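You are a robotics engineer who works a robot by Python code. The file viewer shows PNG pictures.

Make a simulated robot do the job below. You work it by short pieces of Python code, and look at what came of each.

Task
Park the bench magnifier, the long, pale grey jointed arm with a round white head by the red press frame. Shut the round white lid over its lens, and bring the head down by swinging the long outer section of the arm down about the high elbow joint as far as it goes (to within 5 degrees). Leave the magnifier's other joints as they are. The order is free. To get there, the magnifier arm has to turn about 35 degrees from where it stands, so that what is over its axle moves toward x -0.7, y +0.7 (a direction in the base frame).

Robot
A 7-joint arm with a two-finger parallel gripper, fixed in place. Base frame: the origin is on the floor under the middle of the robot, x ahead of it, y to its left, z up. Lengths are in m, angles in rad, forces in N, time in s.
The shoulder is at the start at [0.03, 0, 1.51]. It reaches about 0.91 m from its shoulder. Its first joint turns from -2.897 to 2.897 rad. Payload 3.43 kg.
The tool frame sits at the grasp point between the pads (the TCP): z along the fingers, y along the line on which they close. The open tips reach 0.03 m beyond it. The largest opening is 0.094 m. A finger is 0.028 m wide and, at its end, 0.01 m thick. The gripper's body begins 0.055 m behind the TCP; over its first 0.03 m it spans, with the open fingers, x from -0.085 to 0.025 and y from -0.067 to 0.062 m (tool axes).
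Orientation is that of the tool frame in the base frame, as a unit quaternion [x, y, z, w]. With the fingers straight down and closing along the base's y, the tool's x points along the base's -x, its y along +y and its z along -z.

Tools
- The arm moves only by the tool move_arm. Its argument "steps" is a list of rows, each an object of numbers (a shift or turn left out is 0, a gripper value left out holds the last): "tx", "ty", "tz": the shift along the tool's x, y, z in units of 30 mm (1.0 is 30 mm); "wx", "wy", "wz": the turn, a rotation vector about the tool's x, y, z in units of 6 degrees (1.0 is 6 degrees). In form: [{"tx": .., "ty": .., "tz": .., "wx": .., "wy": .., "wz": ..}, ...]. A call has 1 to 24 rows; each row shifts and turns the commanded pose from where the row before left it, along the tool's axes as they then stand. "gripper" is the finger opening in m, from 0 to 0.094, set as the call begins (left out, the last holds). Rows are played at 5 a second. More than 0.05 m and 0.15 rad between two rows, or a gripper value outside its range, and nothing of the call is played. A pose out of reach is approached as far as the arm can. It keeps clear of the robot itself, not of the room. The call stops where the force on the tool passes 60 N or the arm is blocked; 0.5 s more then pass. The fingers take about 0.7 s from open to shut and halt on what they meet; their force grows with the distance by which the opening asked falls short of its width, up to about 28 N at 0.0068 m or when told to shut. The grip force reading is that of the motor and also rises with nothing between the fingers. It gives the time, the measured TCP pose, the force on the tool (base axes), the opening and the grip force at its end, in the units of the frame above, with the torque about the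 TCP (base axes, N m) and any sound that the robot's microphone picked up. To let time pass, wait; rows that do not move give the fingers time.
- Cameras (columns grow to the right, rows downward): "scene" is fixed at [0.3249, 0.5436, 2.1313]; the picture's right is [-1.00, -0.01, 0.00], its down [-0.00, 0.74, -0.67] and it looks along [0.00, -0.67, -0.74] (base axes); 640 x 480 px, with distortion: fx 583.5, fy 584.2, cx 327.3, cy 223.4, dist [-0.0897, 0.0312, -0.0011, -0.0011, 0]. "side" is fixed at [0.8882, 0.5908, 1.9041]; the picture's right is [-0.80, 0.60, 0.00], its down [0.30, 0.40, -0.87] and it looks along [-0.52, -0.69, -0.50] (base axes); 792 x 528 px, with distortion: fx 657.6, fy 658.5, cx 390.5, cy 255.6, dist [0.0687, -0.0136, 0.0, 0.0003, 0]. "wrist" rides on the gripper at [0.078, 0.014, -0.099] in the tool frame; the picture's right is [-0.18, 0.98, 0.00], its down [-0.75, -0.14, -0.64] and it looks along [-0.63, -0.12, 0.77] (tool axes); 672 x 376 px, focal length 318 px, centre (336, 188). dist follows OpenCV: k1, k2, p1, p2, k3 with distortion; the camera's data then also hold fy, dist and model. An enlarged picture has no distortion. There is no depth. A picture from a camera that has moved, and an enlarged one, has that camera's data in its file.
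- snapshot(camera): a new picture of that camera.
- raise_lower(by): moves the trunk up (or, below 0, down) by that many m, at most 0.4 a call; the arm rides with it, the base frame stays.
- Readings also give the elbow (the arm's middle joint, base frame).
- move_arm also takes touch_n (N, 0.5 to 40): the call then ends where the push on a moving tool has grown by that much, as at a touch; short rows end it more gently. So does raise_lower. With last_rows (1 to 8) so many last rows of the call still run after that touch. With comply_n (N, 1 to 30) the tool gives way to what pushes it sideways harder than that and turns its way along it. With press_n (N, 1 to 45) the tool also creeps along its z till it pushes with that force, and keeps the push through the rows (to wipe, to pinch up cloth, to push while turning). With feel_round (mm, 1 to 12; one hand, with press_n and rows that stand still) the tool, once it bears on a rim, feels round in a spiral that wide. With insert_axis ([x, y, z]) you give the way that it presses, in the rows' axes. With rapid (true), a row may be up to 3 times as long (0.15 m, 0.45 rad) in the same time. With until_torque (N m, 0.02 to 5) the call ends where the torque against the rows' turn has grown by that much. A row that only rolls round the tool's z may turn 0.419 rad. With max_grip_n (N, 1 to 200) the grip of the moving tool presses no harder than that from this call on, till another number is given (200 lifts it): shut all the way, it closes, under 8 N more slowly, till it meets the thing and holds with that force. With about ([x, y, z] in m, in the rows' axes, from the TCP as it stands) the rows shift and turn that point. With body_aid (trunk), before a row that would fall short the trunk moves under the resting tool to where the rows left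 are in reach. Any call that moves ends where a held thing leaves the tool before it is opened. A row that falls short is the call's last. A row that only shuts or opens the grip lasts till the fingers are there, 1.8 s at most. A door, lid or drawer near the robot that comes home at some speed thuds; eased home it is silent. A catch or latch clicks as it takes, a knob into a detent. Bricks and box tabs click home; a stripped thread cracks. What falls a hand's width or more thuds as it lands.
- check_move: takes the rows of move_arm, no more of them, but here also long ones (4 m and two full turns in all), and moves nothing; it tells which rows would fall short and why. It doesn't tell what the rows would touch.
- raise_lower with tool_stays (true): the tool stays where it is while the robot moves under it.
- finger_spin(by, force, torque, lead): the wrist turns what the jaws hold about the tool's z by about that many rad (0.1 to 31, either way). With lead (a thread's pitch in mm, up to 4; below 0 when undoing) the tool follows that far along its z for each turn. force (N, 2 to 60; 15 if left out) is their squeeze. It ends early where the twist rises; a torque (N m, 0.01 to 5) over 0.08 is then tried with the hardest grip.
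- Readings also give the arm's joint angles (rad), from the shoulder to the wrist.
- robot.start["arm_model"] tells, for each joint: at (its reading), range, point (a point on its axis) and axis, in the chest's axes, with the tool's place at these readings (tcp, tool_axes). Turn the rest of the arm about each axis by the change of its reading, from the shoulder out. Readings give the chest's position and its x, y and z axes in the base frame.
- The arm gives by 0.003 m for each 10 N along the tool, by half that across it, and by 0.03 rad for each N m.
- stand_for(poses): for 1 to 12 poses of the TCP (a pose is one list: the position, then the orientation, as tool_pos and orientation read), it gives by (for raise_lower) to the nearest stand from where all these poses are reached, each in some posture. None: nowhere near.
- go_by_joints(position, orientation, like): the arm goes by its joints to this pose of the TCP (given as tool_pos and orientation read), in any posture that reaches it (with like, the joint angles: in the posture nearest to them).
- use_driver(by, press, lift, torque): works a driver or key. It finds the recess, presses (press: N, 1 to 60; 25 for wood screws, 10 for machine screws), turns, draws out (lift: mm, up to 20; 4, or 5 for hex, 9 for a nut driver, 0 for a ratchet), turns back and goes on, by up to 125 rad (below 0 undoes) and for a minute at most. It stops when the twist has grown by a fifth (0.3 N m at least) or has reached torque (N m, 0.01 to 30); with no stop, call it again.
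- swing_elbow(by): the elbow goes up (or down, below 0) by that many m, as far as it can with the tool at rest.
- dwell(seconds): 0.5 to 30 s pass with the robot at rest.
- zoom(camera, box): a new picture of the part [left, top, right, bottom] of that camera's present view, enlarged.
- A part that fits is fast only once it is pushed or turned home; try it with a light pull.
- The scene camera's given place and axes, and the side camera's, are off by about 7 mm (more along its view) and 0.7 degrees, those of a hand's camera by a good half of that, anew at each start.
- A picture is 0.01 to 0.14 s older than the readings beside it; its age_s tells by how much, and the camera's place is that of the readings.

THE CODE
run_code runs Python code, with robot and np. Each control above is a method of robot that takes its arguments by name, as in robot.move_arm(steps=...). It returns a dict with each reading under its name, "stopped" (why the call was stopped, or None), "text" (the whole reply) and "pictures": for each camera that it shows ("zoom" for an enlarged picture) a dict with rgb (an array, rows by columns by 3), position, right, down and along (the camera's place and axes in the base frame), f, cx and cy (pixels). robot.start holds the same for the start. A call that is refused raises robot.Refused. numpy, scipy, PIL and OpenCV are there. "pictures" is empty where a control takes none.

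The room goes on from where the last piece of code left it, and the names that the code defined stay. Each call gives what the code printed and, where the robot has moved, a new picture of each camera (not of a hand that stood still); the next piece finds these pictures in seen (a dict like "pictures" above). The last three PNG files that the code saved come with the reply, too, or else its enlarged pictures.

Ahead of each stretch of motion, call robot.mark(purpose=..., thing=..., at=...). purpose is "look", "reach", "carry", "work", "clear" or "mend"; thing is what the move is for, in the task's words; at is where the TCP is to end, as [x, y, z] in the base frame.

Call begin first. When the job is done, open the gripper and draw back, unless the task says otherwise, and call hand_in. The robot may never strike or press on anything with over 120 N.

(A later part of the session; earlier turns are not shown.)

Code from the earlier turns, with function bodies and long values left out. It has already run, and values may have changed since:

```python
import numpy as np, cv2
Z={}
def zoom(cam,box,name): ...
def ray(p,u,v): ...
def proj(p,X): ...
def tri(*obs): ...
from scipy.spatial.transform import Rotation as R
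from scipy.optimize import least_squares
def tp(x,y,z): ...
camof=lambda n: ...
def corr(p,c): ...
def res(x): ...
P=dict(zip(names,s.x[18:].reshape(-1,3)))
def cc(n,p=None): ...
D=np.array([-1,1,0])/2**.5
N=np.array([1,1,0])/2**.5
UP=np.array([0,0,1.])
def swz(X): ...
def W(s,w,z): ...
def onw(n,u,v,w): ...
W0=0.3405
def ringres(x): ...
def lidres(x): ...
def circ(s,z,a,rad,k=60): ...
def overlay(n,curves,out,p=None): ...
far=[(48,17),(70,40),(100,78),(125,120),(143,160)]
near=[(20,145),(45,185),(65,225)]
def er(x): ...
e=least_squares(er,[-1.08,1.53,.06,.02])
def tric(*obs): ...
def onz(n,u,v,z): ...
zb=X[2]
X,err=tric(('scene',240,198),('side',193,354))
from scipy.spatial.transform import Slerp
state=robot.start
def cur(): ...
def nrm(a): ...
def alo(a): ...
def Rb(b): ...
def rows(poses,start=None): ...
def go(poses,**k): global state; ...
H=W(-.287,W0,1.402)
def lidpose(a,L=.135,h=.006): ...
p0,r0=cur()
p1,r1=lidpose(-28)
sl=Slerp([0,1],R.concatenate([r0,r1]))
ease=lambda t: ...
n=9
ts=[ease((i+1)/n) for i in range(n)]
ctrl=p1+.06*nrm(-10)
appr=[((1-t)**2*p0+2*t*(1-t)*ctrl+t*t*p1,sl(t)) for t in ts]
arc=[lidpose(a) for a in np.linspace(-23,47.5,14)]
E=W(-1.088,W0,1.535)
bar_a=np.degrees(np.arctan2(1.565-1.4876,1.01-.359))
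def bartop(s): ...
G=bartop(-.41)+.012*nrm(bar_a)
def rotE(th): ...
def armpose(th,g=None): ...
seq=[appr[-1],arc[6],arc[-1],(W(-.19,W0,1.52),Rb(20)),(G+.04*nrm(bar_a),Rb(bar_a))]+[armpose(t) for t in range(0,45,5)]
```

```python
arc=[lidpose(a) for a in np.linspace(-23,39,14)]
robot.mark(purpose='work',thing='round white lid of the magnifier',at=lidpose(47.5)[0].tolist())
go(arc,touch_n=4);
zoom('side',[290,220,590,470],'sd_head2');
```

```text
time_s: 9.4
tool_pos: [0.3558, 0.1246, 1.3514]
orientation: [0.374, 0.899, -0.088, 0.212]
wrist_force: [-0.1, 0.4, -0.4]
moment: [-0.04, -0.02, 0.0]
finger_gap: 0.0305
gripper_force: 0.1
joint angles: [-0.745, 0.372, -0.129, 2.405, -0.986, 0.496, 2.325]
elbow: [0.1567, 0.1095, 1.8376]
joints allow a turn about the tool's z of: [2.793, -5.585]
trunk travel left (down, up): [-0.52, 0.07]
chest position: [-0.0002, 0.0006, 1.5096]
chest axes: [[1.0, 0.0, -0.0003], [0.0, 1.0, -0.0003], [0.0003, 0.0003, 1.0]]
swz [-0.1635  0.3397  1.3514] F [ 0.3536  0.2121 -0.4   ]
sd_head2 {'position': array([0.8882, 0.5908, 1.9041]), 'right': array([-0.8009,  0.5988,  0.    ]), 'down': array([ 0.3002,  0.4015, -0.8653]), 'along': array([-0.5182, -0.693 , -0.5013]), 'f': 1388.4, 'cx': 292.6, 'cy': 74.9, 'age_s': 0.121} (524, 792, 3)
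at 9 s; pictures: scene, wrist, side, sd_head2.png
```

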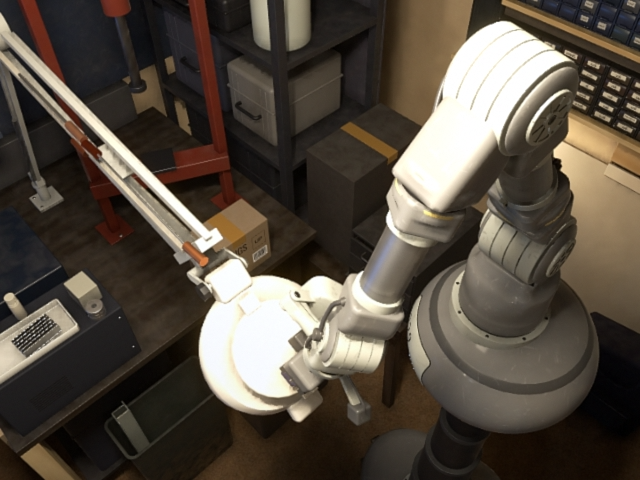

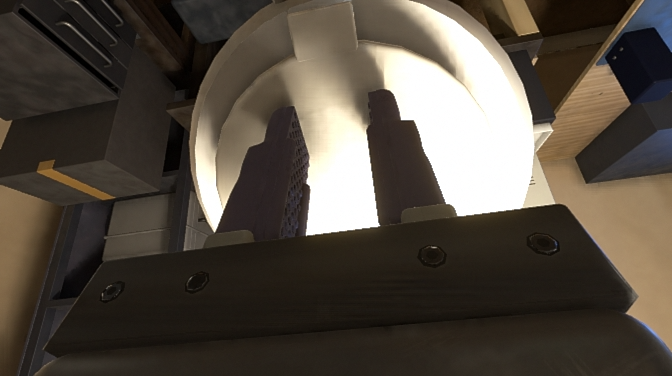

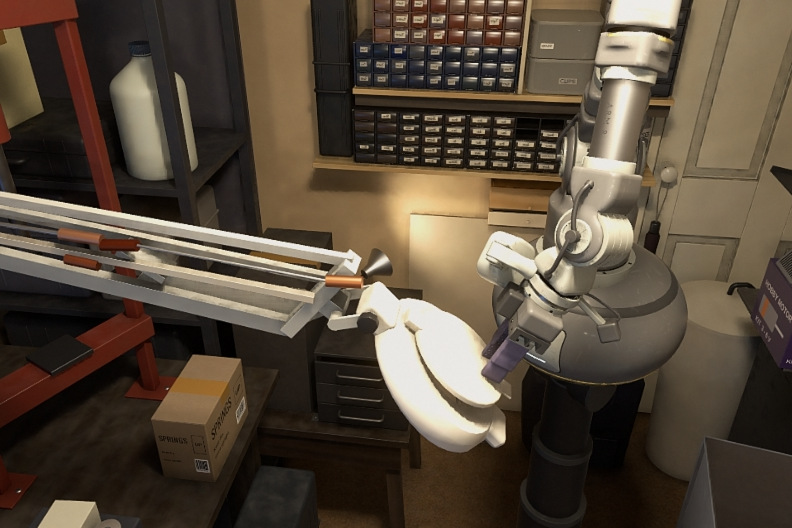

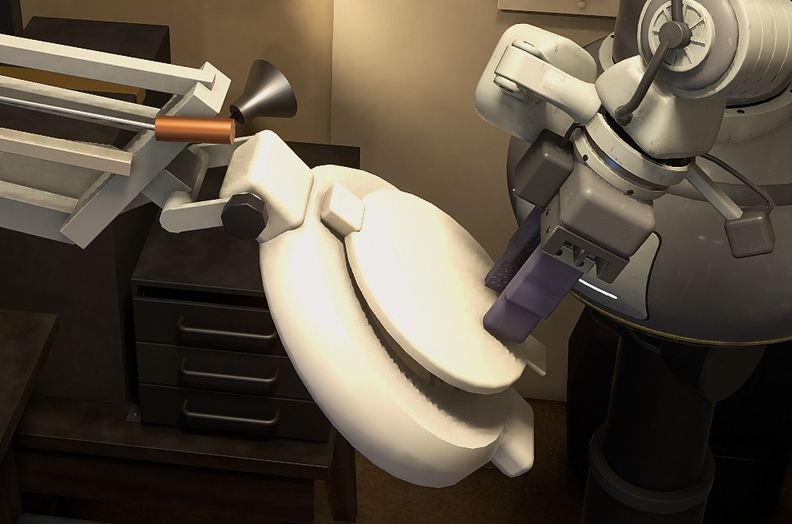

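```python
zoom('side',[385,285,535,425],'sd_lid2');
```

```text
sd_lid2 {'position': array([0.8882, 0.5908, 1.9041]), 'right': array([-0.8009,  0.5988,  0.    ]), 'down': array([ 0.3002,  0.4015, -0.8653]), 'along': array([-0.5182, -0.693 , -0.5013]), 'f': 2475.1, 'cx': 135.3, 'cy': -110.2, 'age_s': 0.121} (524, 792, 3)
at 9 s; pictures: sd_lid2.png
```

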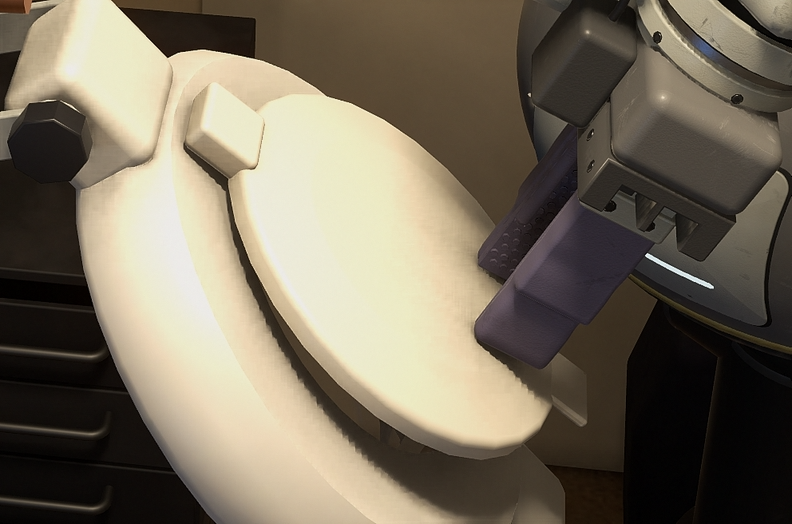

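```python
t1=onw('sd_lid2',587,423,W0+.0137);t2=onw('sd_lid2',586,374,W0-.0133);print(t1,t2)
h1=onw('sd_lid2',200,129,W0+.014);print(h1)
t0=swz(P['tab_near']);h0=swz(P['hingeblk_near_back'])
ang=lambda v:np.degrees(np.arctan2(-v[2],v[0]))
print(ang(t0-h0),ang(t1-h1),np.linalg.norm(t0-h0),np.linalg.norm(t1-h1))
print(ang(t0-swz(H)),ang(t1-swz(H)))
th=np.radians(ang(t1-h1)-ang(t0-h0));M=np.array([[np.cos(th),np.sin(th)],[-np.sin(th),np.cos(th)]])
print('turned',np.degrees(th),'hinge',np.linalg.solve(np.eye(2)-M,t1[[0,2]]-M@t0[[0,2]]))
```

```text
[-0.1442  0.3542  1.2926] [-0.1443  0.3272  1.2923]
[-0.2866  0.3545  1.4072]
-20.977628835839 38.84859237402258 0.1817228188945285 0.18272966469693547
-23.337645353281573 37.46941910111455
turned 59.826221209861586 hinge [-0.2897  1.4054]
at 9 s; pictures: none, as the robot has not moved
```

```python
aa=[41,43,44.8,46.2,47]+list(np.arange(47.4,51.1,.4))
robot.mark(purpose='work',thing='round white lid of the magnifier',at=lidpose(48.5)[0].tolist())
go([lidpose(a) for a in aa],touch_n=1.8);
print([ (a,swz(lidpose(a)[0])) for a in (47,48,49,50)])
zoom('side',[385,285,535,425],'sd_lid3');zoom('side',[290,220,590,470],'sd_head3');
```

```text
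time_s: 12.3
tool_pos: [0.3641, 0.1182, 1.3341]
orientation: [0.369, 0.891, -0.101, 0.245]
wrist_force: [0.3, 0.2, 0.1]
moment: [0.02, -0.01, -0.02]
finger_gap: 0.0303
gripper_force: 0.1
joint angles: [-0.826, 0.456, -0.211, 2.407, -1.166, 0.478, 2.527]
elbow: [0.1689, 0.1361, 1.8199]
joints allow a turn about the tool's z of: [2.793, -5.585]
trunk travel left (down, up): [-0.52, 0.07]
chest position: [-0.0005, 0.0003, 1.5096]
chest axes: [[1.0, -0.0001, -0.0001], [0.0001, 1.0, -0.0001], [0.0001, 0.0001, 1.0]]
stopped in row 12: the force on the tool changed by as much as was asked; the commanded pose now lies on the row's line, as far along as the tool got
swz [-0.1739  0.341   1.3341] F [-0.0707  0.3536  0.1   ]
[(47, array([-0.1726,  0.3405,  1.3362])), (48, array([-0.1739,  0.3405,  1.3345])), (49, array([-0.1753,  0.3405,  1.3328])), (50, array([-0.1767,  0.3405,  1.3311]))]
sd_lid3 {'position': array([0.8882, 0.5908, 1.9041]), 'right': array([-0.8009,  0.5988,  0.    ]), 'down': array([ 0.3002,  0.4015, -0.8653]), 'along': array([-0.5182, -0.693 , -0.5013]), 'f': 2475.1, 'cx': 135.3, 'cy': -110.2, 'age_s': 0.097} (524, 792, 3)
sd_head3 {'position': array([0.8882, 0.5908, 1.9041]), 'right': array([-0.8009,  0.5988,  0.    ]), 'down': array([ 0.3002,  0.4015, -0.8653]), 'along': array([-0.5182, -0.693 , -0.5013]), 'f': 1388.4, 'cx': 292.6, 'cy': 74.9, 'age_s': 0.097} (524, 792, 3)
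at 12 s; pictures: scene, wrist, side, sd_lid3.png, sd_head3.png
```

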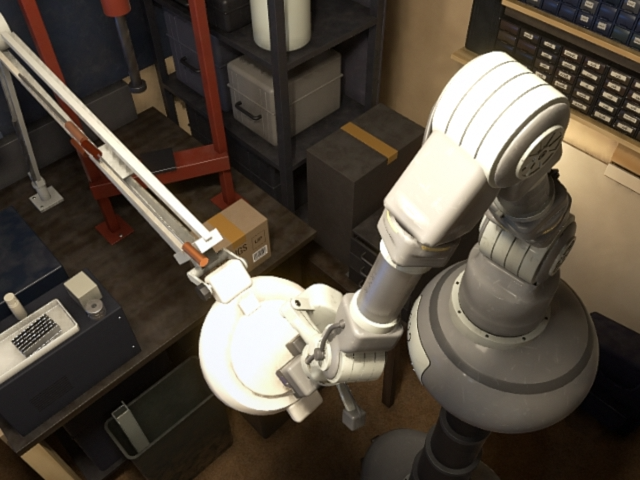

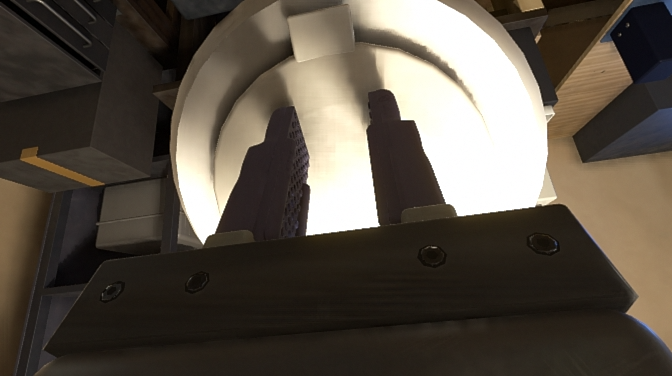

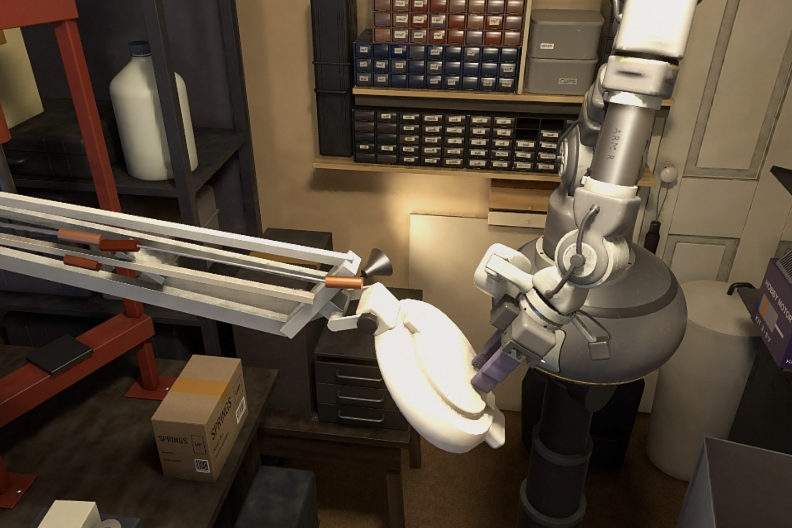

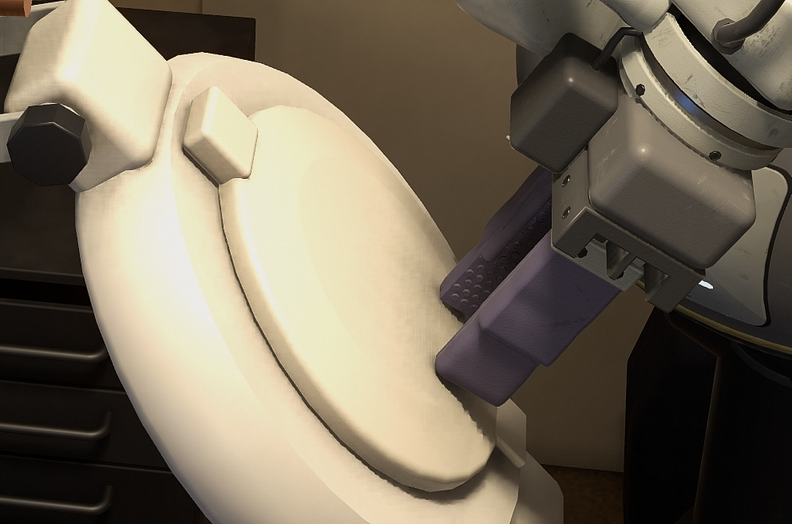

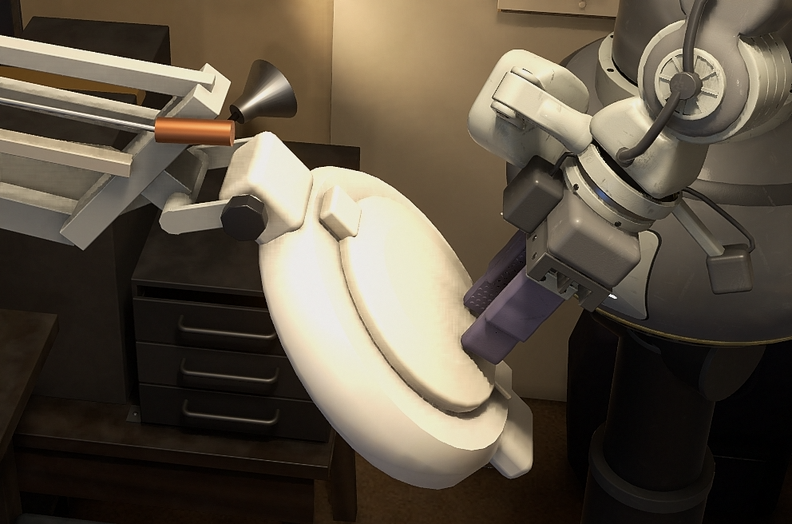

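```python
t1=onw('sd_lid3',524,465,W0+.0137);h1=onw('sd_lid3',198,134,W0+.014);print('lid turned',ang(t1-h1)-ang(t0-h0))
print('rod',onw('sd_wrist',377,226,W0+.0247),onw('sd_wrist',200,193,W0+.0247))
SG=-.422
Bt=bartop(SG)-np.array([0,0,.001])
pc,rc=cur();b0=30.8
tip0=pc-.03*nrm(b0);tip3=Bt+.02*nrm(bar_a)
c1=tip0+.15*nrm(8);c2=tip3+.10*nrm(35)
n=14;path=[]
for i in range(n):
    t=ease((i+1)/n)
    tip=(1-t)**3*tip0+3*t*(1-t)**2*c1+3*t*t*(1-t)*c2+t**3*tip3
    b=b0+(bar_a-b0)*t
    path.append((tip+.03*nrm(b),Rb(b)))
    print(swz(tip)[[0,2]],'body corner',swz(tip+.085*nrm(b)-.085*alo(b))[[0,2]])
print(max(np.linalg.norm([r['tx'],r['ty'],r['tz']])*.03 for r in rows(path)))
print(robot.check_move(steps=rows(path))['text'])
```

```text
lid turned 68.89423381907154
rod [-0.3907  0.3652  1.4634] [-0.4514  0.3652  1.4709]
[-0.1885  1.3148] body corner [-0.2187  1.4312]
[-0.1877  1.3329] body corner [-0.2199  1.4487]
[-0.1902  1.3602] body corner [-0.2255  1.4751]
[-0.1994  1.3939] body corner [-0.2385  1.5076]
[-0.217   1.4306] body corner [-0.2605  1.5426]
[-0.243   1.4664] body corner [-0.2912  1.5765]
[-0.2751  1.4976] body corner [-0.3282  1.6054]
[-0.3099  1.5209] body corner [-0.3677  1.6263]
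[-0.3434  1.5345] body corner [-0.4057  1.6373]
[-0.3722  1.5383] body corner [-0.4384  1.6386]
[-0.3942  1.5341] body corner [-0.4638  1.6321]
[-0.4089  1.5256] body corner [-0.4811  1.6217]
[-0.417   1.5174] body corner [-0.4908  1.6123]
[-0.4196  1.514 ] body corner [-0.494   1.6084]
0.04597332792627381
every row is in reach
at 12 s; pictures: scene, wrist, side
```

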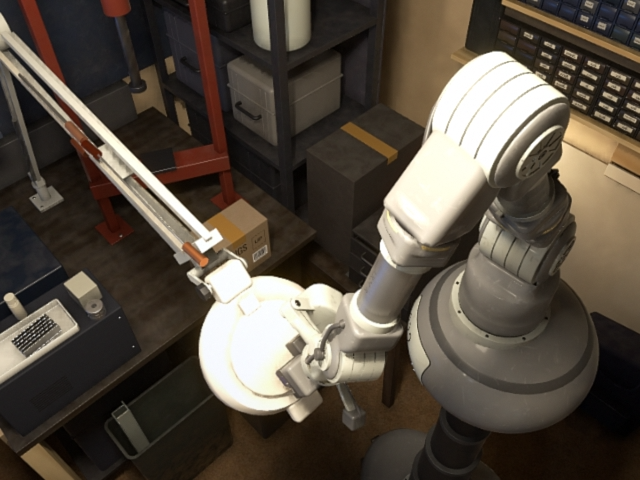

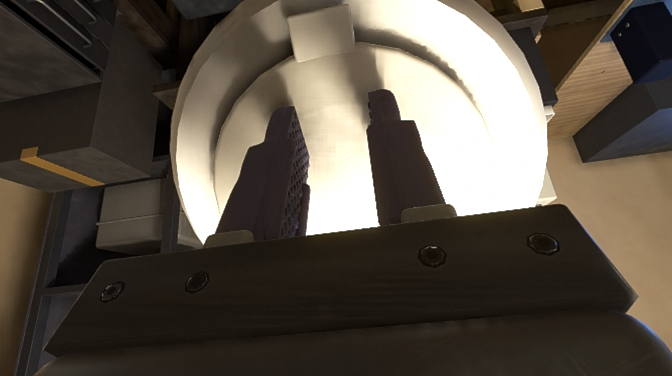

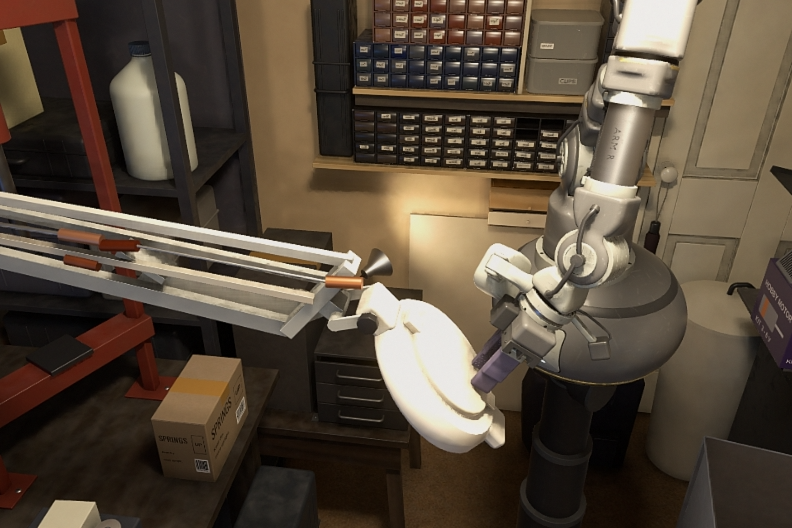

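```python
robot.mark(purpose='reach',thing='long outer section of the magnifier arm',at=path[-1][0].tolist())
go(path);
zoom('side',[240,200,420,340],'sd_w2');zoom('scene',[150,180,280,290],'sc_w2');
```

```text
time_s: 15.7
tool_pos: [0.5345, -0.0529, 1.5456]
orientation: [0.38, 0.923, -0.026, 0.057]
wrist_force: [-0.6, -0.5, 0.0]
moment: [0.0, -0.01, 0.0]
finger_gap: 0.0303
gripper_force: 0.1
joint angles: [-0.117, 0.363, -0.246, 1.595, 0.007, 1.096, 0.67]
elbow: [0.1948, 0.0112, 1.8361]
joints allow a turn about the tool's z of: [3.142, -4.538]
trunk travel left (down, up): [-0.52, 0.07]
chest position: [-0.0005, 0.0002, 1.5096]
chest axes: [[1.0, 0.0, -0.0001], [0.0, 1.0, 0.0], [0.0001, 0.0, 1.0]]
swz [-0.4154  0.3405  1.5456] F [ 0.0707 -0.7778  0.    ]
sd_w2 {'position': array([0.8882, 0.5908, 1.9041]), 'right': array([-0.8009,  0.5988,  0.    ]), 'down': array([ 0.3002,  0.4015, -0.8653]), 'along': array([-0.5182, -0.693 , -0.5013]), 'f': 2464.9, 'cx': 621.8, 'cy': 208.0, 'age_s': 0.113} (524, 792, 3)
sc_w2 {'position': array([0.3249, 0.5436, 2.1313]), 'right': array([-1.   , -0.005,  0.   ]), 'down': array([-0.0037,  0.7399, -0.6728]), 'along': array([ 0.0034, -0.6727, -0.7399]), 'f': 2526.8, 'cx': 809.4, 'cy': 188.8, 'age_s': 0.09} (480, 640, 3)
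at 16 s; pictures: scene, wrist, side, sd_w2.png, sc_w2.png
```

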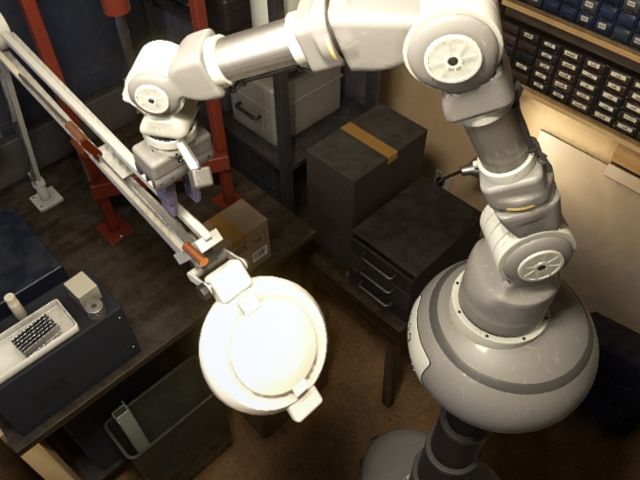

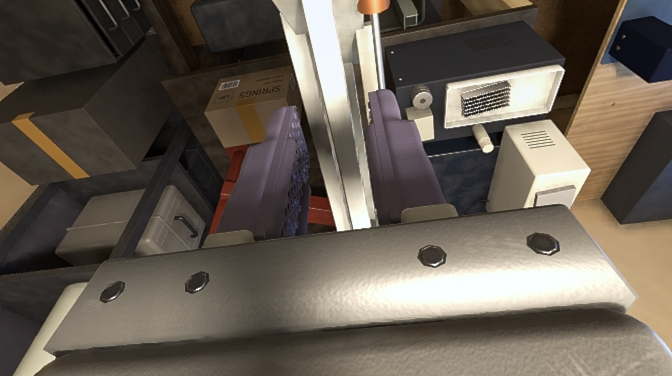

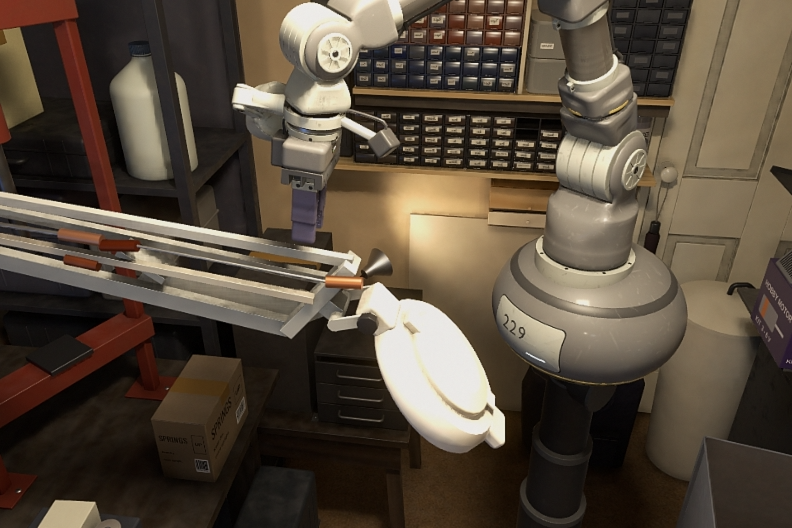

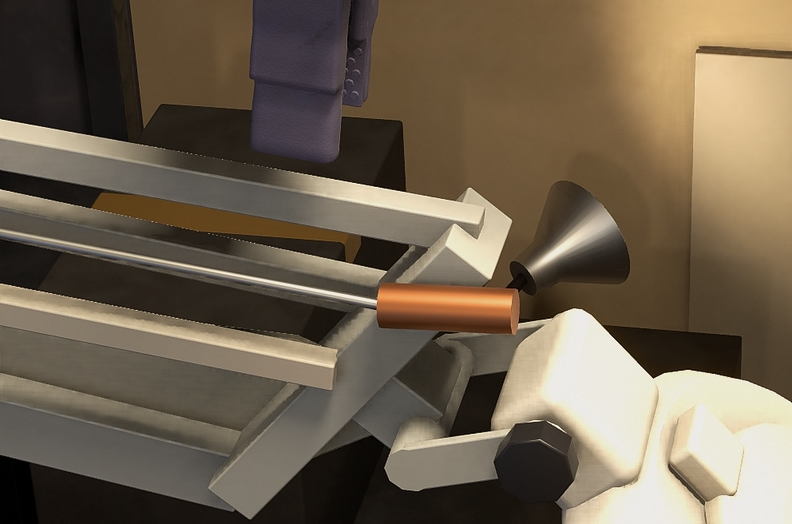

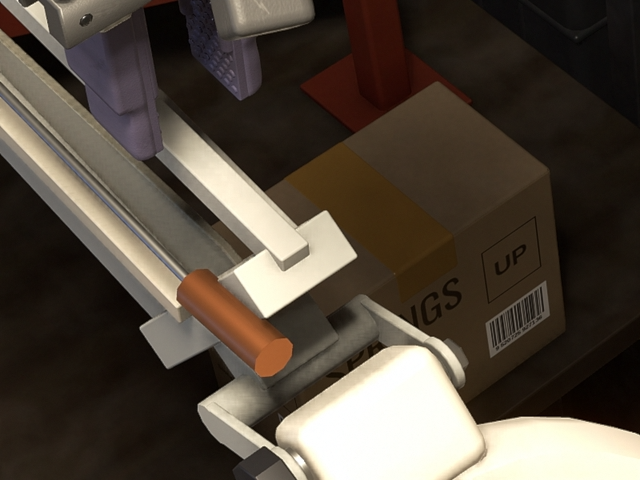

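```python
pc,rc=cur();g=.0303/2
tq=lambda x,y,z:pc+rc.apply([x,y,z])
print('scene',proj(cc('sc_w2'),[tq(.014,g+.01,.03),tq(.014,g,.03),tq(.014,-g,.03),tq(.014,-g-.01,.03)]))
print('side',proj(cc('sd_w2'),[tq(-.014,g+.01,.03),tq(.014,g+.01,.03),tq(.014,-g,.03)]))
for nm,o in {'fing':[('sc_w2',143,161),('sd_w2',336,164)],'fing2':[('sc_w2',243,101),('sd_w2',362,107)],'barN':[('sc_w2',281,259),('sd_w2',478,224)],'barF':[('sc_w2',307,245),('sd_w2',485,207)],'plN':[('sc_w2',264,317),('sd_w2',486,285)],'plF':[('sc_w2',356,254),('sd_w2',511,221)]}.items():
    X,e_=tric(*o);print(nm,swz(X),e_)
Z['wr_c']=seen['wrist']
for u,v in[(301,2),(332,2),(320,95),(347,95),(352,225),(370,225)]:
    for q in (cc('wr_c'),Z['wr_c']):
        o,d=ray(q,u,v);nn=nrm(bar_a);print(swz(o+((Bt-o)@nn)/(d@nn)*d),end=' ')
    print()
```

```text
scene [[138.3513 162.3466]
 [163.0525 146.8033]
 [236.2362 100.7522]
 [259.8562  85.8892]]
side [[243.1897 150.9082]
 [326.7391 166.2646]
 [355.5244 108.9852]]
fing [-0.4024  0.365   1.5153] [0.0006, 0.0006]
fing2 [-0.4033  0.3238  1.5144] [0.0, 0.0]
barN [-0.3597  0.3459  1.4851] [0.0004, 0.0004]
barF [-0.3589  0.3357  1.4855] [0.0002, 0.0002]
plN [-0.3548  0.3595  1.4699] [0.0006, 0.0006]
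plF [-0.3534  0.321   1.4725] [0.0004, 0.0004]
[-0.3723  0.3372  1.4882] [-0.3678  0.3346  1.4876] 
[-0.3746  0.3497  1.4885] [-0.3701  0.3472  1.4879] 
[-0.4127  0.3362  1.493 ] [-0.4084  0.3336  1.4925] 
[-0.4152  0.3493  1.4933] [-0.4109  0.3468  1.4928] 
[-0.5076  0.3377  1.5043] [-0.5035  0.3351  1.5038] 
[-0.5099  0.3498  1.5045] [-0.5057  0.3472  1.504 ]
at 16 s; pictures: none, as the robot has not moved
```

```python
Bt=W(SG,W0+.0005,1.4928)
G=Bt+(.03-.015)*nrm(bar_a)
robot.mark(purpose='reach',thing='long outer section of the magnifier arm',at=G.tolist())
pc,rc=cur()
go([(pc+(G-pc)*t,Rb(bar_a+.1)) for t in (.3,.65,.9,1)])
if np.linalg.norm(state['wrist_force'])<2:
    state=robot.move_arm(steps=[{}],gripper=0.0,max_grip_n=14);print(state['text'])
zoom('side',[240,200,420,340],'sd_w3');
```

```text
time_s: 16.8
tool_pos: [0.5365, -0.0568, 1.5065]
orientation: [0.385, 0.921, -0.021, 0.056]
wrist_force: [0.0, 0.0, 0.3]
moment: [0.02, -0.01, 0.0]
finger_gap: 0.0303
gripper_force: 0.1
joint angles: [-0.101, 0.407, -0.241, 1.649, 0.028, 1.002, 0.661]
elbow: [0.2068, 0.0063, 1.8303]
joints allow a turn about the tool's z of: [3.142, -4.538]
trunk travel left (down, up): [-0.52, 0.07]
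chest position: [-0.0004, 0.0002, 1.5096]
chest axes: [[1.0, 0.0, -0.0002], [0.0, 1.0, 0.0], [0.0002, 0.0, 1.0]]
swz [-0.4195  0.3392  1.5065] F [0.  0.  0.3]
time_s: 19.0
tool_pos: [0.5371, -0.0561, 1.5067]
orientation: [0.383, 0.922, -0.022, 0.054]
wrist_force: [-1.4, -0.7, 0.0]
mean force: [-0.52, 0.13, -0.02]
moment: [0.04, -0.03, -0.02]
finger_gap: 0.0123
gripper_force: 14.5
joint angles: [-0.103, 0.407, -0.241, 1.648, 0.026, 1.005, 0.66]
elbow: [0.2062, 0.0075, 1.83]
joints allow a turn about the tool's z of: [3.142, -4.538]
trunk travel left (down, up): [-0.52, 0.07]
chest position: [-0.0005, 0.0002, 1.5096]
chest axes: [[1.0, 0.0, -0.0002], [0.0, 1.0, 0.0], [0.0002, 0.0, 1.0]]
sd_w3 {'position': array([0.8882, 0.5908, 1.9041]), 'right': array([-0.8009,  0.5988,  0.    ]), 'down': array([ 0.3002,  0.4015, -0.8653]), 'along': array([-0.5182, -0.693 , -0.5013]), 'f': 2464.9, 'cx': 621.8, 'cy': 208.0, 'age_s': 0.095} (524, 792, 3)
at 19 s; pictures: scene, wrist, side, sd_w3.png
```

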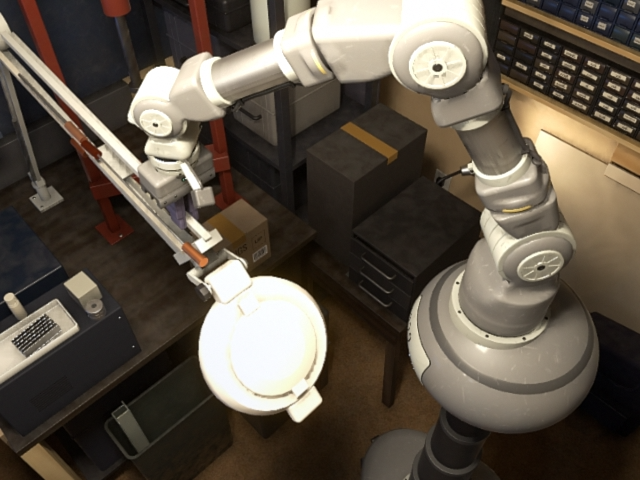

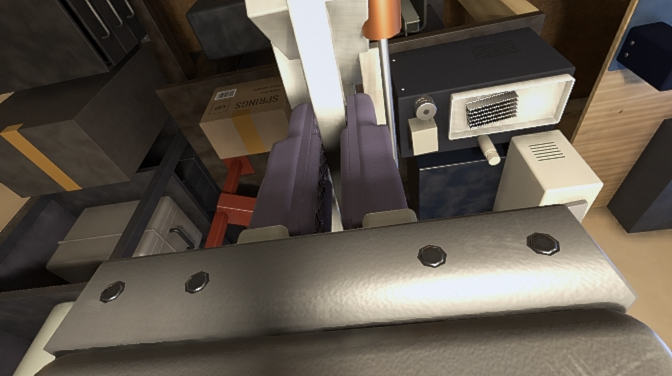

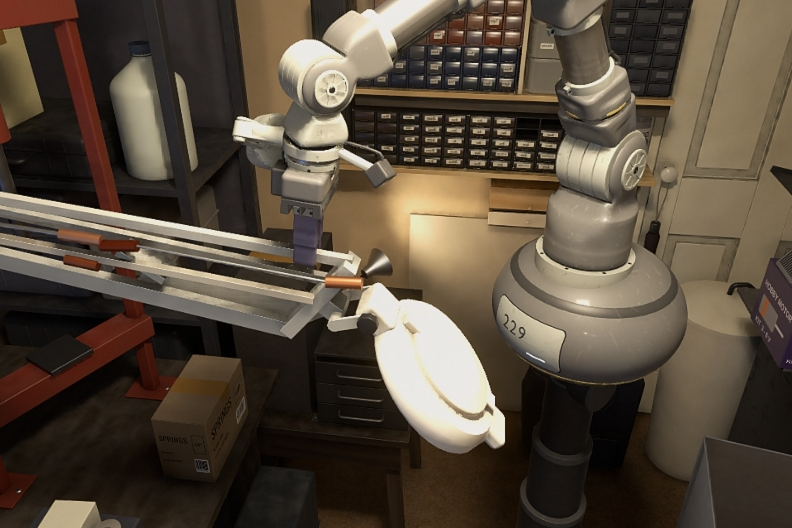

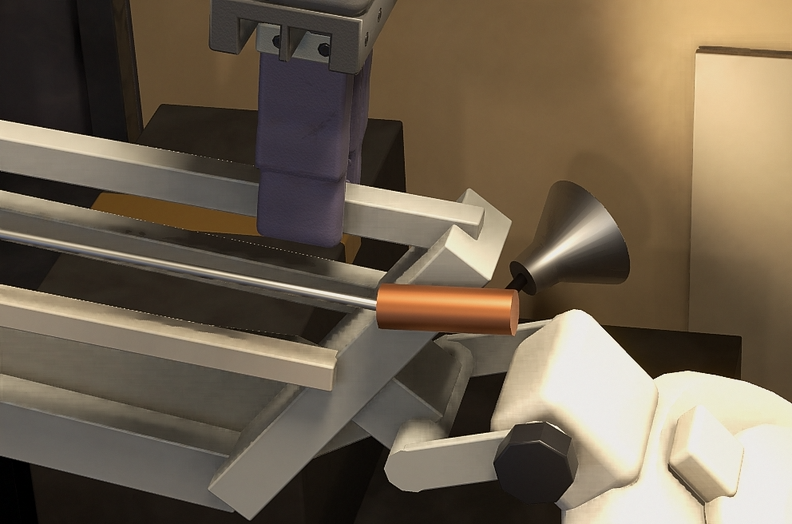

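```python
G0,RG0=cur()
def armpose(th): return E+rotE(th).apply(G0-E),rotE(th)*RG0
robot.mark(purpose='work',thing='long outer section of the magnifier arm',at=armpose(35)[0].tolist())
go([armpose(t) for t in (.4,1.2,2.4,3.8,5.2,6.6,8,9.4,10.6,11.5,12)]);
zoom('scene',[0,0,70,100],'sc_elb3');
```

```text
time_s: 21.6
tool_pos: [0.5529, -0.0711, 1.3714]
orientation: [0.378, 0.911, -0.063, 0.152]
wrist_force: [-0.1, -0.1, 2.9]
moment: [-0.14, -0.04, -0.06]
finger_gap: 0.0123
gripper_force: 14.3
joint angles: [-0.202, 0.597, -0.326, 1.859, -0.082, 0.464, 0.806]
elbow: [0.2622, 0.0363, 1.7932]
joints allow a turn about the tool's z of: [3.142, -4.538]
trunk travel left (down, up): [-0.52, 0.07]
chest position: [-0.0005, 0.0002, 1.5096]
chest axes: [[1.0, 0.0, -0.0001], [0.0, 1.0, 0.0], [0.0001, 0.0, 1.0]]
swz [-0.4412  0.3407  1.3714] F [ 0.     -0.1414  2.9   ]
sc_elb3 {'position': array([0.3249, 0.5436, 2.1313]), 'right': array([-1.   , -0.005,  0.   ]), 'down': array([-0.0037,  0.7399, -0.6728]), 'along': array([ 0.0034, -0.6727, -0.7399]), 'f': 2659.8, 'cx': 1629.8, 'cy': 1052.0, 'age_s': 0.104} (480, 640, 3)
at 22 s; pictures: scene, wrist, side, sc_elb3.png
```

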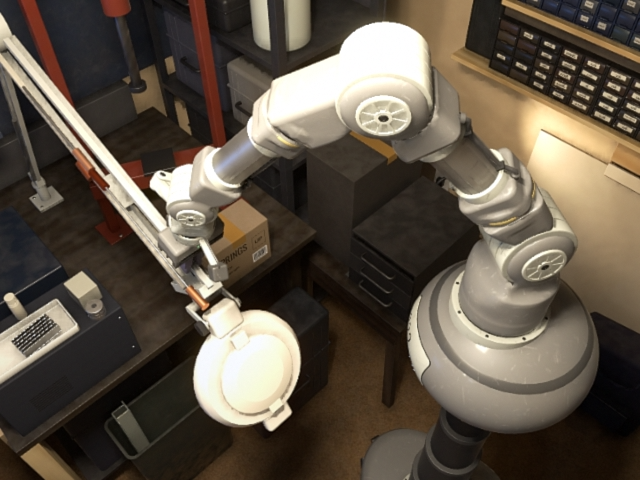

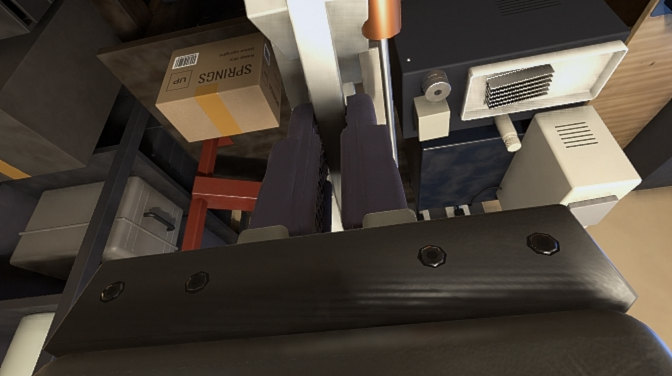

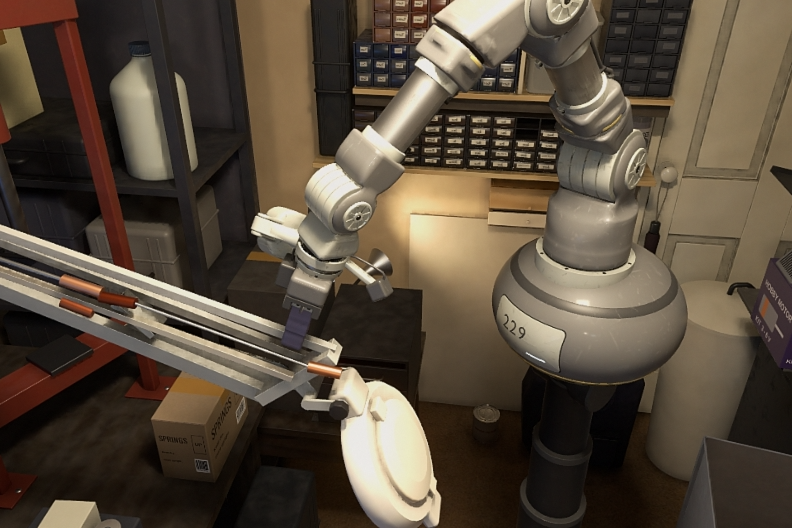

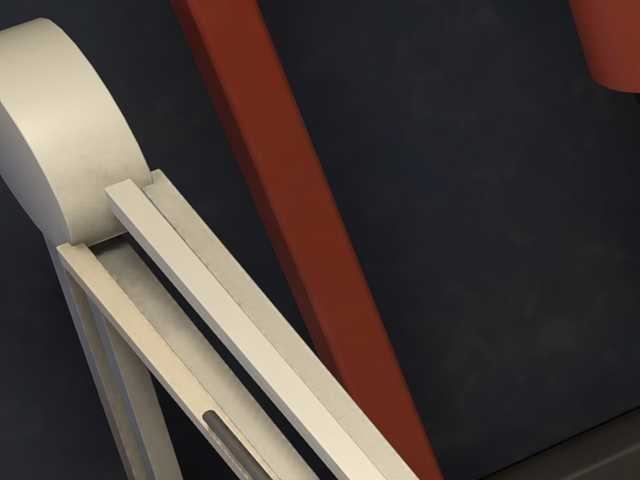

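```python
ths=[12.4,13.2]+list(np.arange(14.2,28.3,1.0))+[28.8,29]
chk=robot.check_move(steps=rows([armpose(t) for t in ths+[32,35,38,41]]))['text'];print(chk)
if 'every row is in reach' in chk:
    robot.mark(purpose='work',thing='long outer section of the magnifier arm',at=armpose(35)[0].tolist())
    go([armpose(t) for t in ths]);print(swz(armpose(29)[0]))
    zoom('scene',[0,0,70,100],'sc_elb4');zoom('scene',[130,270,290,430],'sc_h4');
```

```text
every row is in reach
time_s: 25.8
tool_pos: [0.6079, -0.1262, 1.187]
orientation: [0.363, 0.879, -0.117, 0.286]
wrist_force: [3.6, -3.7, 9.6]
moment: [-0.33, 0.07, 0.09]
finger_gap: 0.0123
gripper_force: 13.9
joint angles: [-0.332, 1.175, -0.557, 1.705, 0.003, -0.061, 0.979]
elbow: [0.3643, 0.0946, 1.621]
joints allow a turn about the tool's z of: [4.538, -5.934]
trunk travel left (down, up): [-0.52, 0.07]
chest position: [-0.0005, -0.0001, 1.5096]
chest axes: [[1.0, 0.0, -0.0001], [0.0, 1.0, 0.0002], [0.0001, -0.0002, 1.0]]
swz [-0.5191  0.3406  1.187 ] F [-5.1619 -0.0707  9.6   ]
[-0.517   0.3401  1.1861]
sc_elb4 {'position': array([0.3249, 0.5436, 2.1313]), 'right': array([-1.   , -0.005,  0.   ]), 'down': array([-0.0037,  0.7399, -0.6728]), 'along': array([ 0.0034, -0.6727, -0.7399]), 'f': 2659.8, 'cx': 1629.8, 'cy': 1052.0, 'age_s': 0.103} (480, 640, 3)
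sc_h4 {'position': array([0.3249, 0.5436, 2.1313]), 'right': array([-1.   , -0.005,  0.   ]), 'down': array([-0.0037,  0.7399, -0.6728]), 'along': array([ 0.0034, -0.6727, -0.7399]), 'f': 1704.7, 'cx': 668.5, 'cy': -136.2, 'age_s': 0.103} (480, 640, 3)
at 26 s; pictures: scene, wrist, side, sc_elb4.png, sc_h4.png
```

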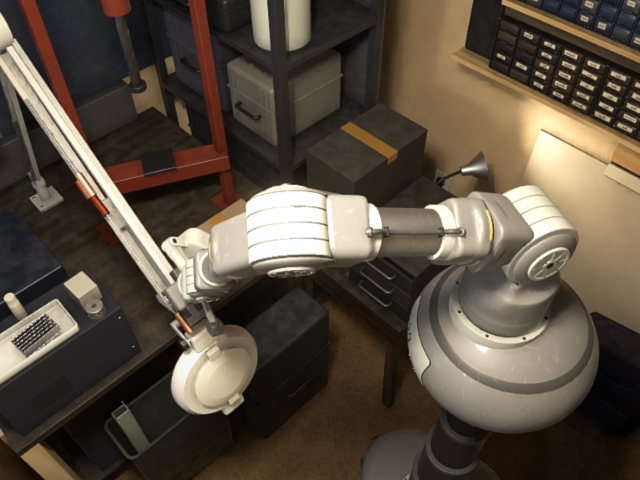

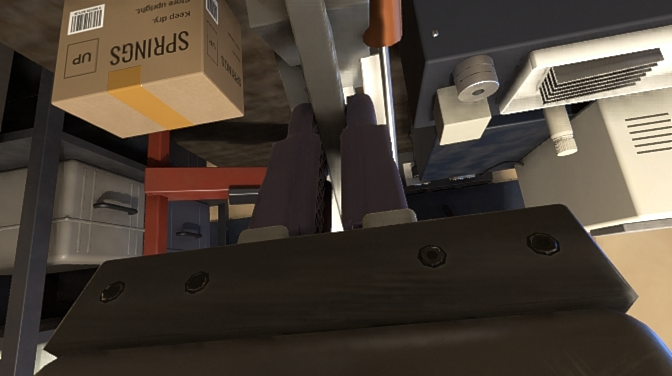

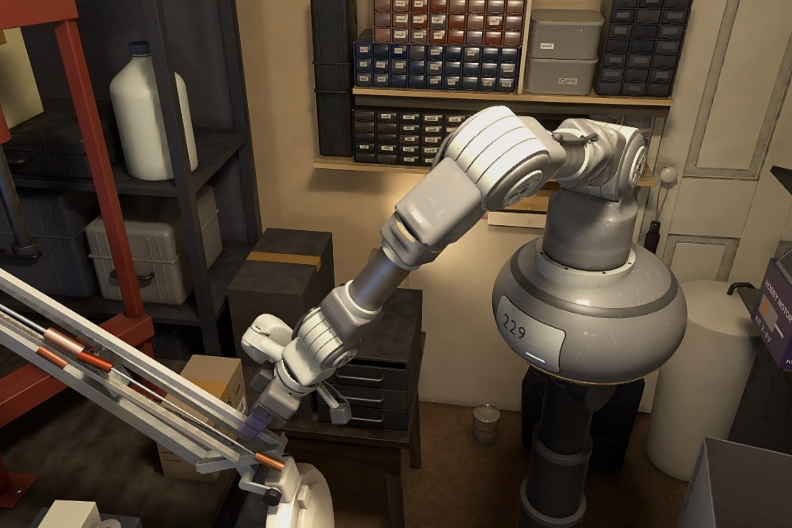

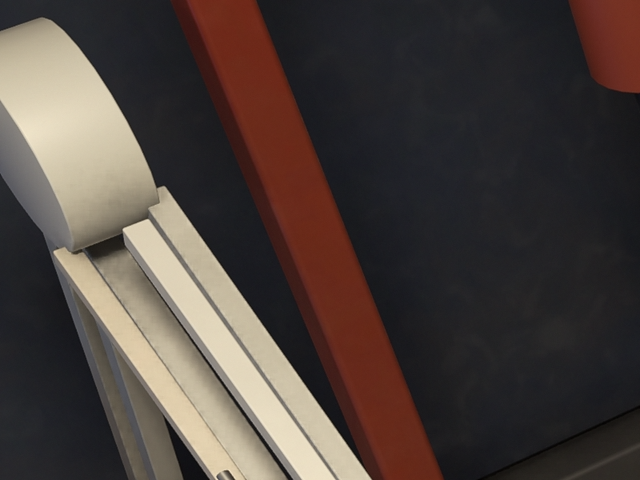

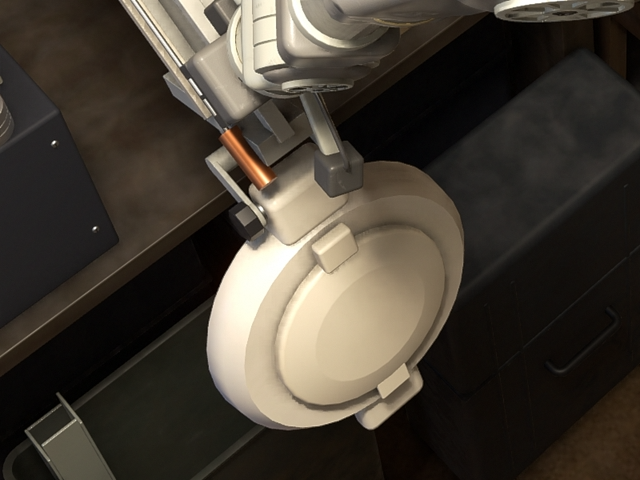

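```python
A=[onw(n,u,v,W0+.005)[[0,2]] for n,u,v in[('sc_elb2',90,156),('sc_elb3',105,188),('sc_elb4',123,228)]]
A2=[onw(n,u,v,W0-.005)[[0,2]] for n,u,v in[('sc_elb2',116,147),('sc_elb3',131,179),('sc_elb4',149,219)]]
B=[onw(n,u,v,W0+.025)[[0,2]] for n,u,v in[('sc_elb2',58,239),('sc_elb3',57,246),('sc_elb4',53,252)]]
for L in (A,A2,B):
    print(L)
    for i,th in((1,12.2),(2,29.2)):
        t=np.radians(th);M=np.array([[np.cos(t),np.sin(t)],[-np.sin(t),np.cos(t)]])
        print(' axis',np.linalg.solve(np.eye(2)-M,L[i]-M@L[0]))
pc,rc=cur();print('rot err',np.degrees(swz((rc*armpose(29)[1].inv()).as_rotvec())),'M',swz(state['moment']))
zoom('side',[170,380,370,528],'sd_w4');
```

```text
[array([-1.0114,  1.5638]), array([-1.0111,  1.5494]), array([-1.0118,  1.5305])]
 axis [-1.0786  1.5548]
 axis [-1.0755  1.5477]
[array([-1.0076,  1.5655]), array([-1.0067,  1.5513]), array([-1.0068,  1.5327])]
 axis [-1.0736  1.5545]
 axis [-1.0702  1.5477]
[array([-1.038 ,  1.5225]), array([-1.0458,  1.5159]), array([-1.0581,  1.5077])]
 axis [-1.073   1.5553]
 axis [-1.0766  1.5537]
rot err [-0.0171 -0.3157  0.2346] M [ 0.2828 -0.1838  0.09  ]
sd_w4 {'position': array([0.8882, 0.5908, 1.9041]), 'right': array([-0.8009,  0.5988,  0.    ]), 'down': array([ 0.3002,  0.4015, -0.8653]), 'along': array([-0.5182, -0.693 , -0.5013]), 'f': 2360.5, 'cx': 824.4, 'cy': -441.9, 'age_s': 0.092} (524, 792, 3)
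at 26 s; pictures: sd_w4.png
```

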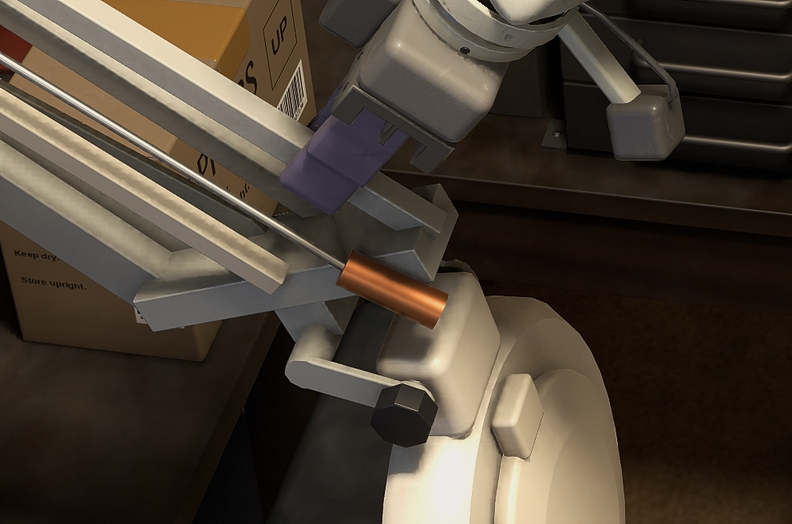

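```python
F0=[('sd_w3',250,520,.3603),('sd_w3',486,285,.360),('sd_w3',515,311,.3652),('sd_w3',332,390,.3656),('sd_w3',469,188,.321),('sd_w3',532,471,.3883)]
F1=[('sd_w4',155,331,.3603),('sd_w4',428,284,.360),('sd_w4',441,312,.3652),('sd_w4',271,293,.3656),('sd_w4',440,183,.321),('sd_w4',404,422,.3883)]
a=np.array([onw(*f)[[0,2]] for f in F0]+[A[0],A2[0],B[0]]);b=np.array([onw(*f)[[0,2]] for f in F1]+[A[2],A2[2],B[2]])
def fit(a,b):
    def rr(x):
        t=x[2];M=np.array([[np.cos(t),np.sin(t)],[-np.sin(t),np.cos(t)]]);return ((a-x[:2])@M.T+x[:2]-b).ravel()
    f=least_squares(rr,[-1.08,1.54,.5]);print(f.x[:2],np.degrees(f.x[2]),f.fun)
fit(a,b);fit(a[:6],b[:6])
```

```text
[-1.0769  1.5458] 28.649986966593463 [-0.0012 -0.0002 -0.0006  0.0021 -0.0005  0.0019  0.0001 -0.0003 -0.0008
  0.0012 -0.0024 -0.0008  0.0009 -0.0003  0.0002 -0.0028  0.0042 -0.0009]
[-1.0705  1.5407] 28.96487580243412 [-0.0005 -0.0003  0.0004  0.0012  0.0004  0.001   0.001  -0.0007  0.0003
  0.0003 -0.0017 -0.0016]
at 26 s; pictures: none, as the robot has not moved
```

```python
E=W(-1.075,W0,1.543)
G1,RG1=cur();rad=(G1-E);rad/=np.linalg.norm(rad)
def ap(th,dr=0): return E+rotE(th).apply(G1+dr*rad-E),rotE(th)*RG1
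robot.mark(purpose='work',thing='long outer section of the magnifier arm',at=ap(6,-.003)[0].tolist())
go([ap(.5,-.001),ap(1.0,-.002),ap(1.5,-.003)]);
def rt():
    p=np.array(state['tool_pos'])-E;p-=N*(p@N);r=np.linalg.norm(p);u=p/r;t=np.cross(N,u);F=np.array(state.get('mean force',state['wrist_force']))
    g=G0-E
    print('angle',ang(swz(p))-ang(swz(g)),'r',r,'Frad',F@u,'Ftan',F@t)
rt()
```

```text
time_s: 27.0
tool_pos: [0.6147, -0.1313, 1.1725]
orientation: [0.363, 0.875, -0.122, 0.296]
wrist_force: [0.9, -0.2, 6.1]
moment: [-0.25, -0.07, 0.05]
finger_gap: 0.0123
gripper_force: 13.6
joint angles: [-0.332, 1.232, -0.572, 1.662, 0.023, -0.079, 0.99]
elbow: [0.3696, 0.097, 1.6009]
joints allow a turn about the tool's z of: [4.538, -5.934]
trunk travel left (down, up): [-0.52, 0.07]
chest position: [-0.0008, 0.0005, 1.5096]
chest axes: [[1.0, 0.0002, 0.0001], [-0.0002, 1.0, -0.0002], [-0.0001, 0.0002, 1.0]]
swz [-0.5275  0.3418  1.1725] F [-0.7778  0.495   6.1   ]
angle 30.91732684465878 r 0.6610784247386208 Frad -4.062912459766105 Ftan 4.616031016390307
at 27 s; pictures: scene, wrist, side
```

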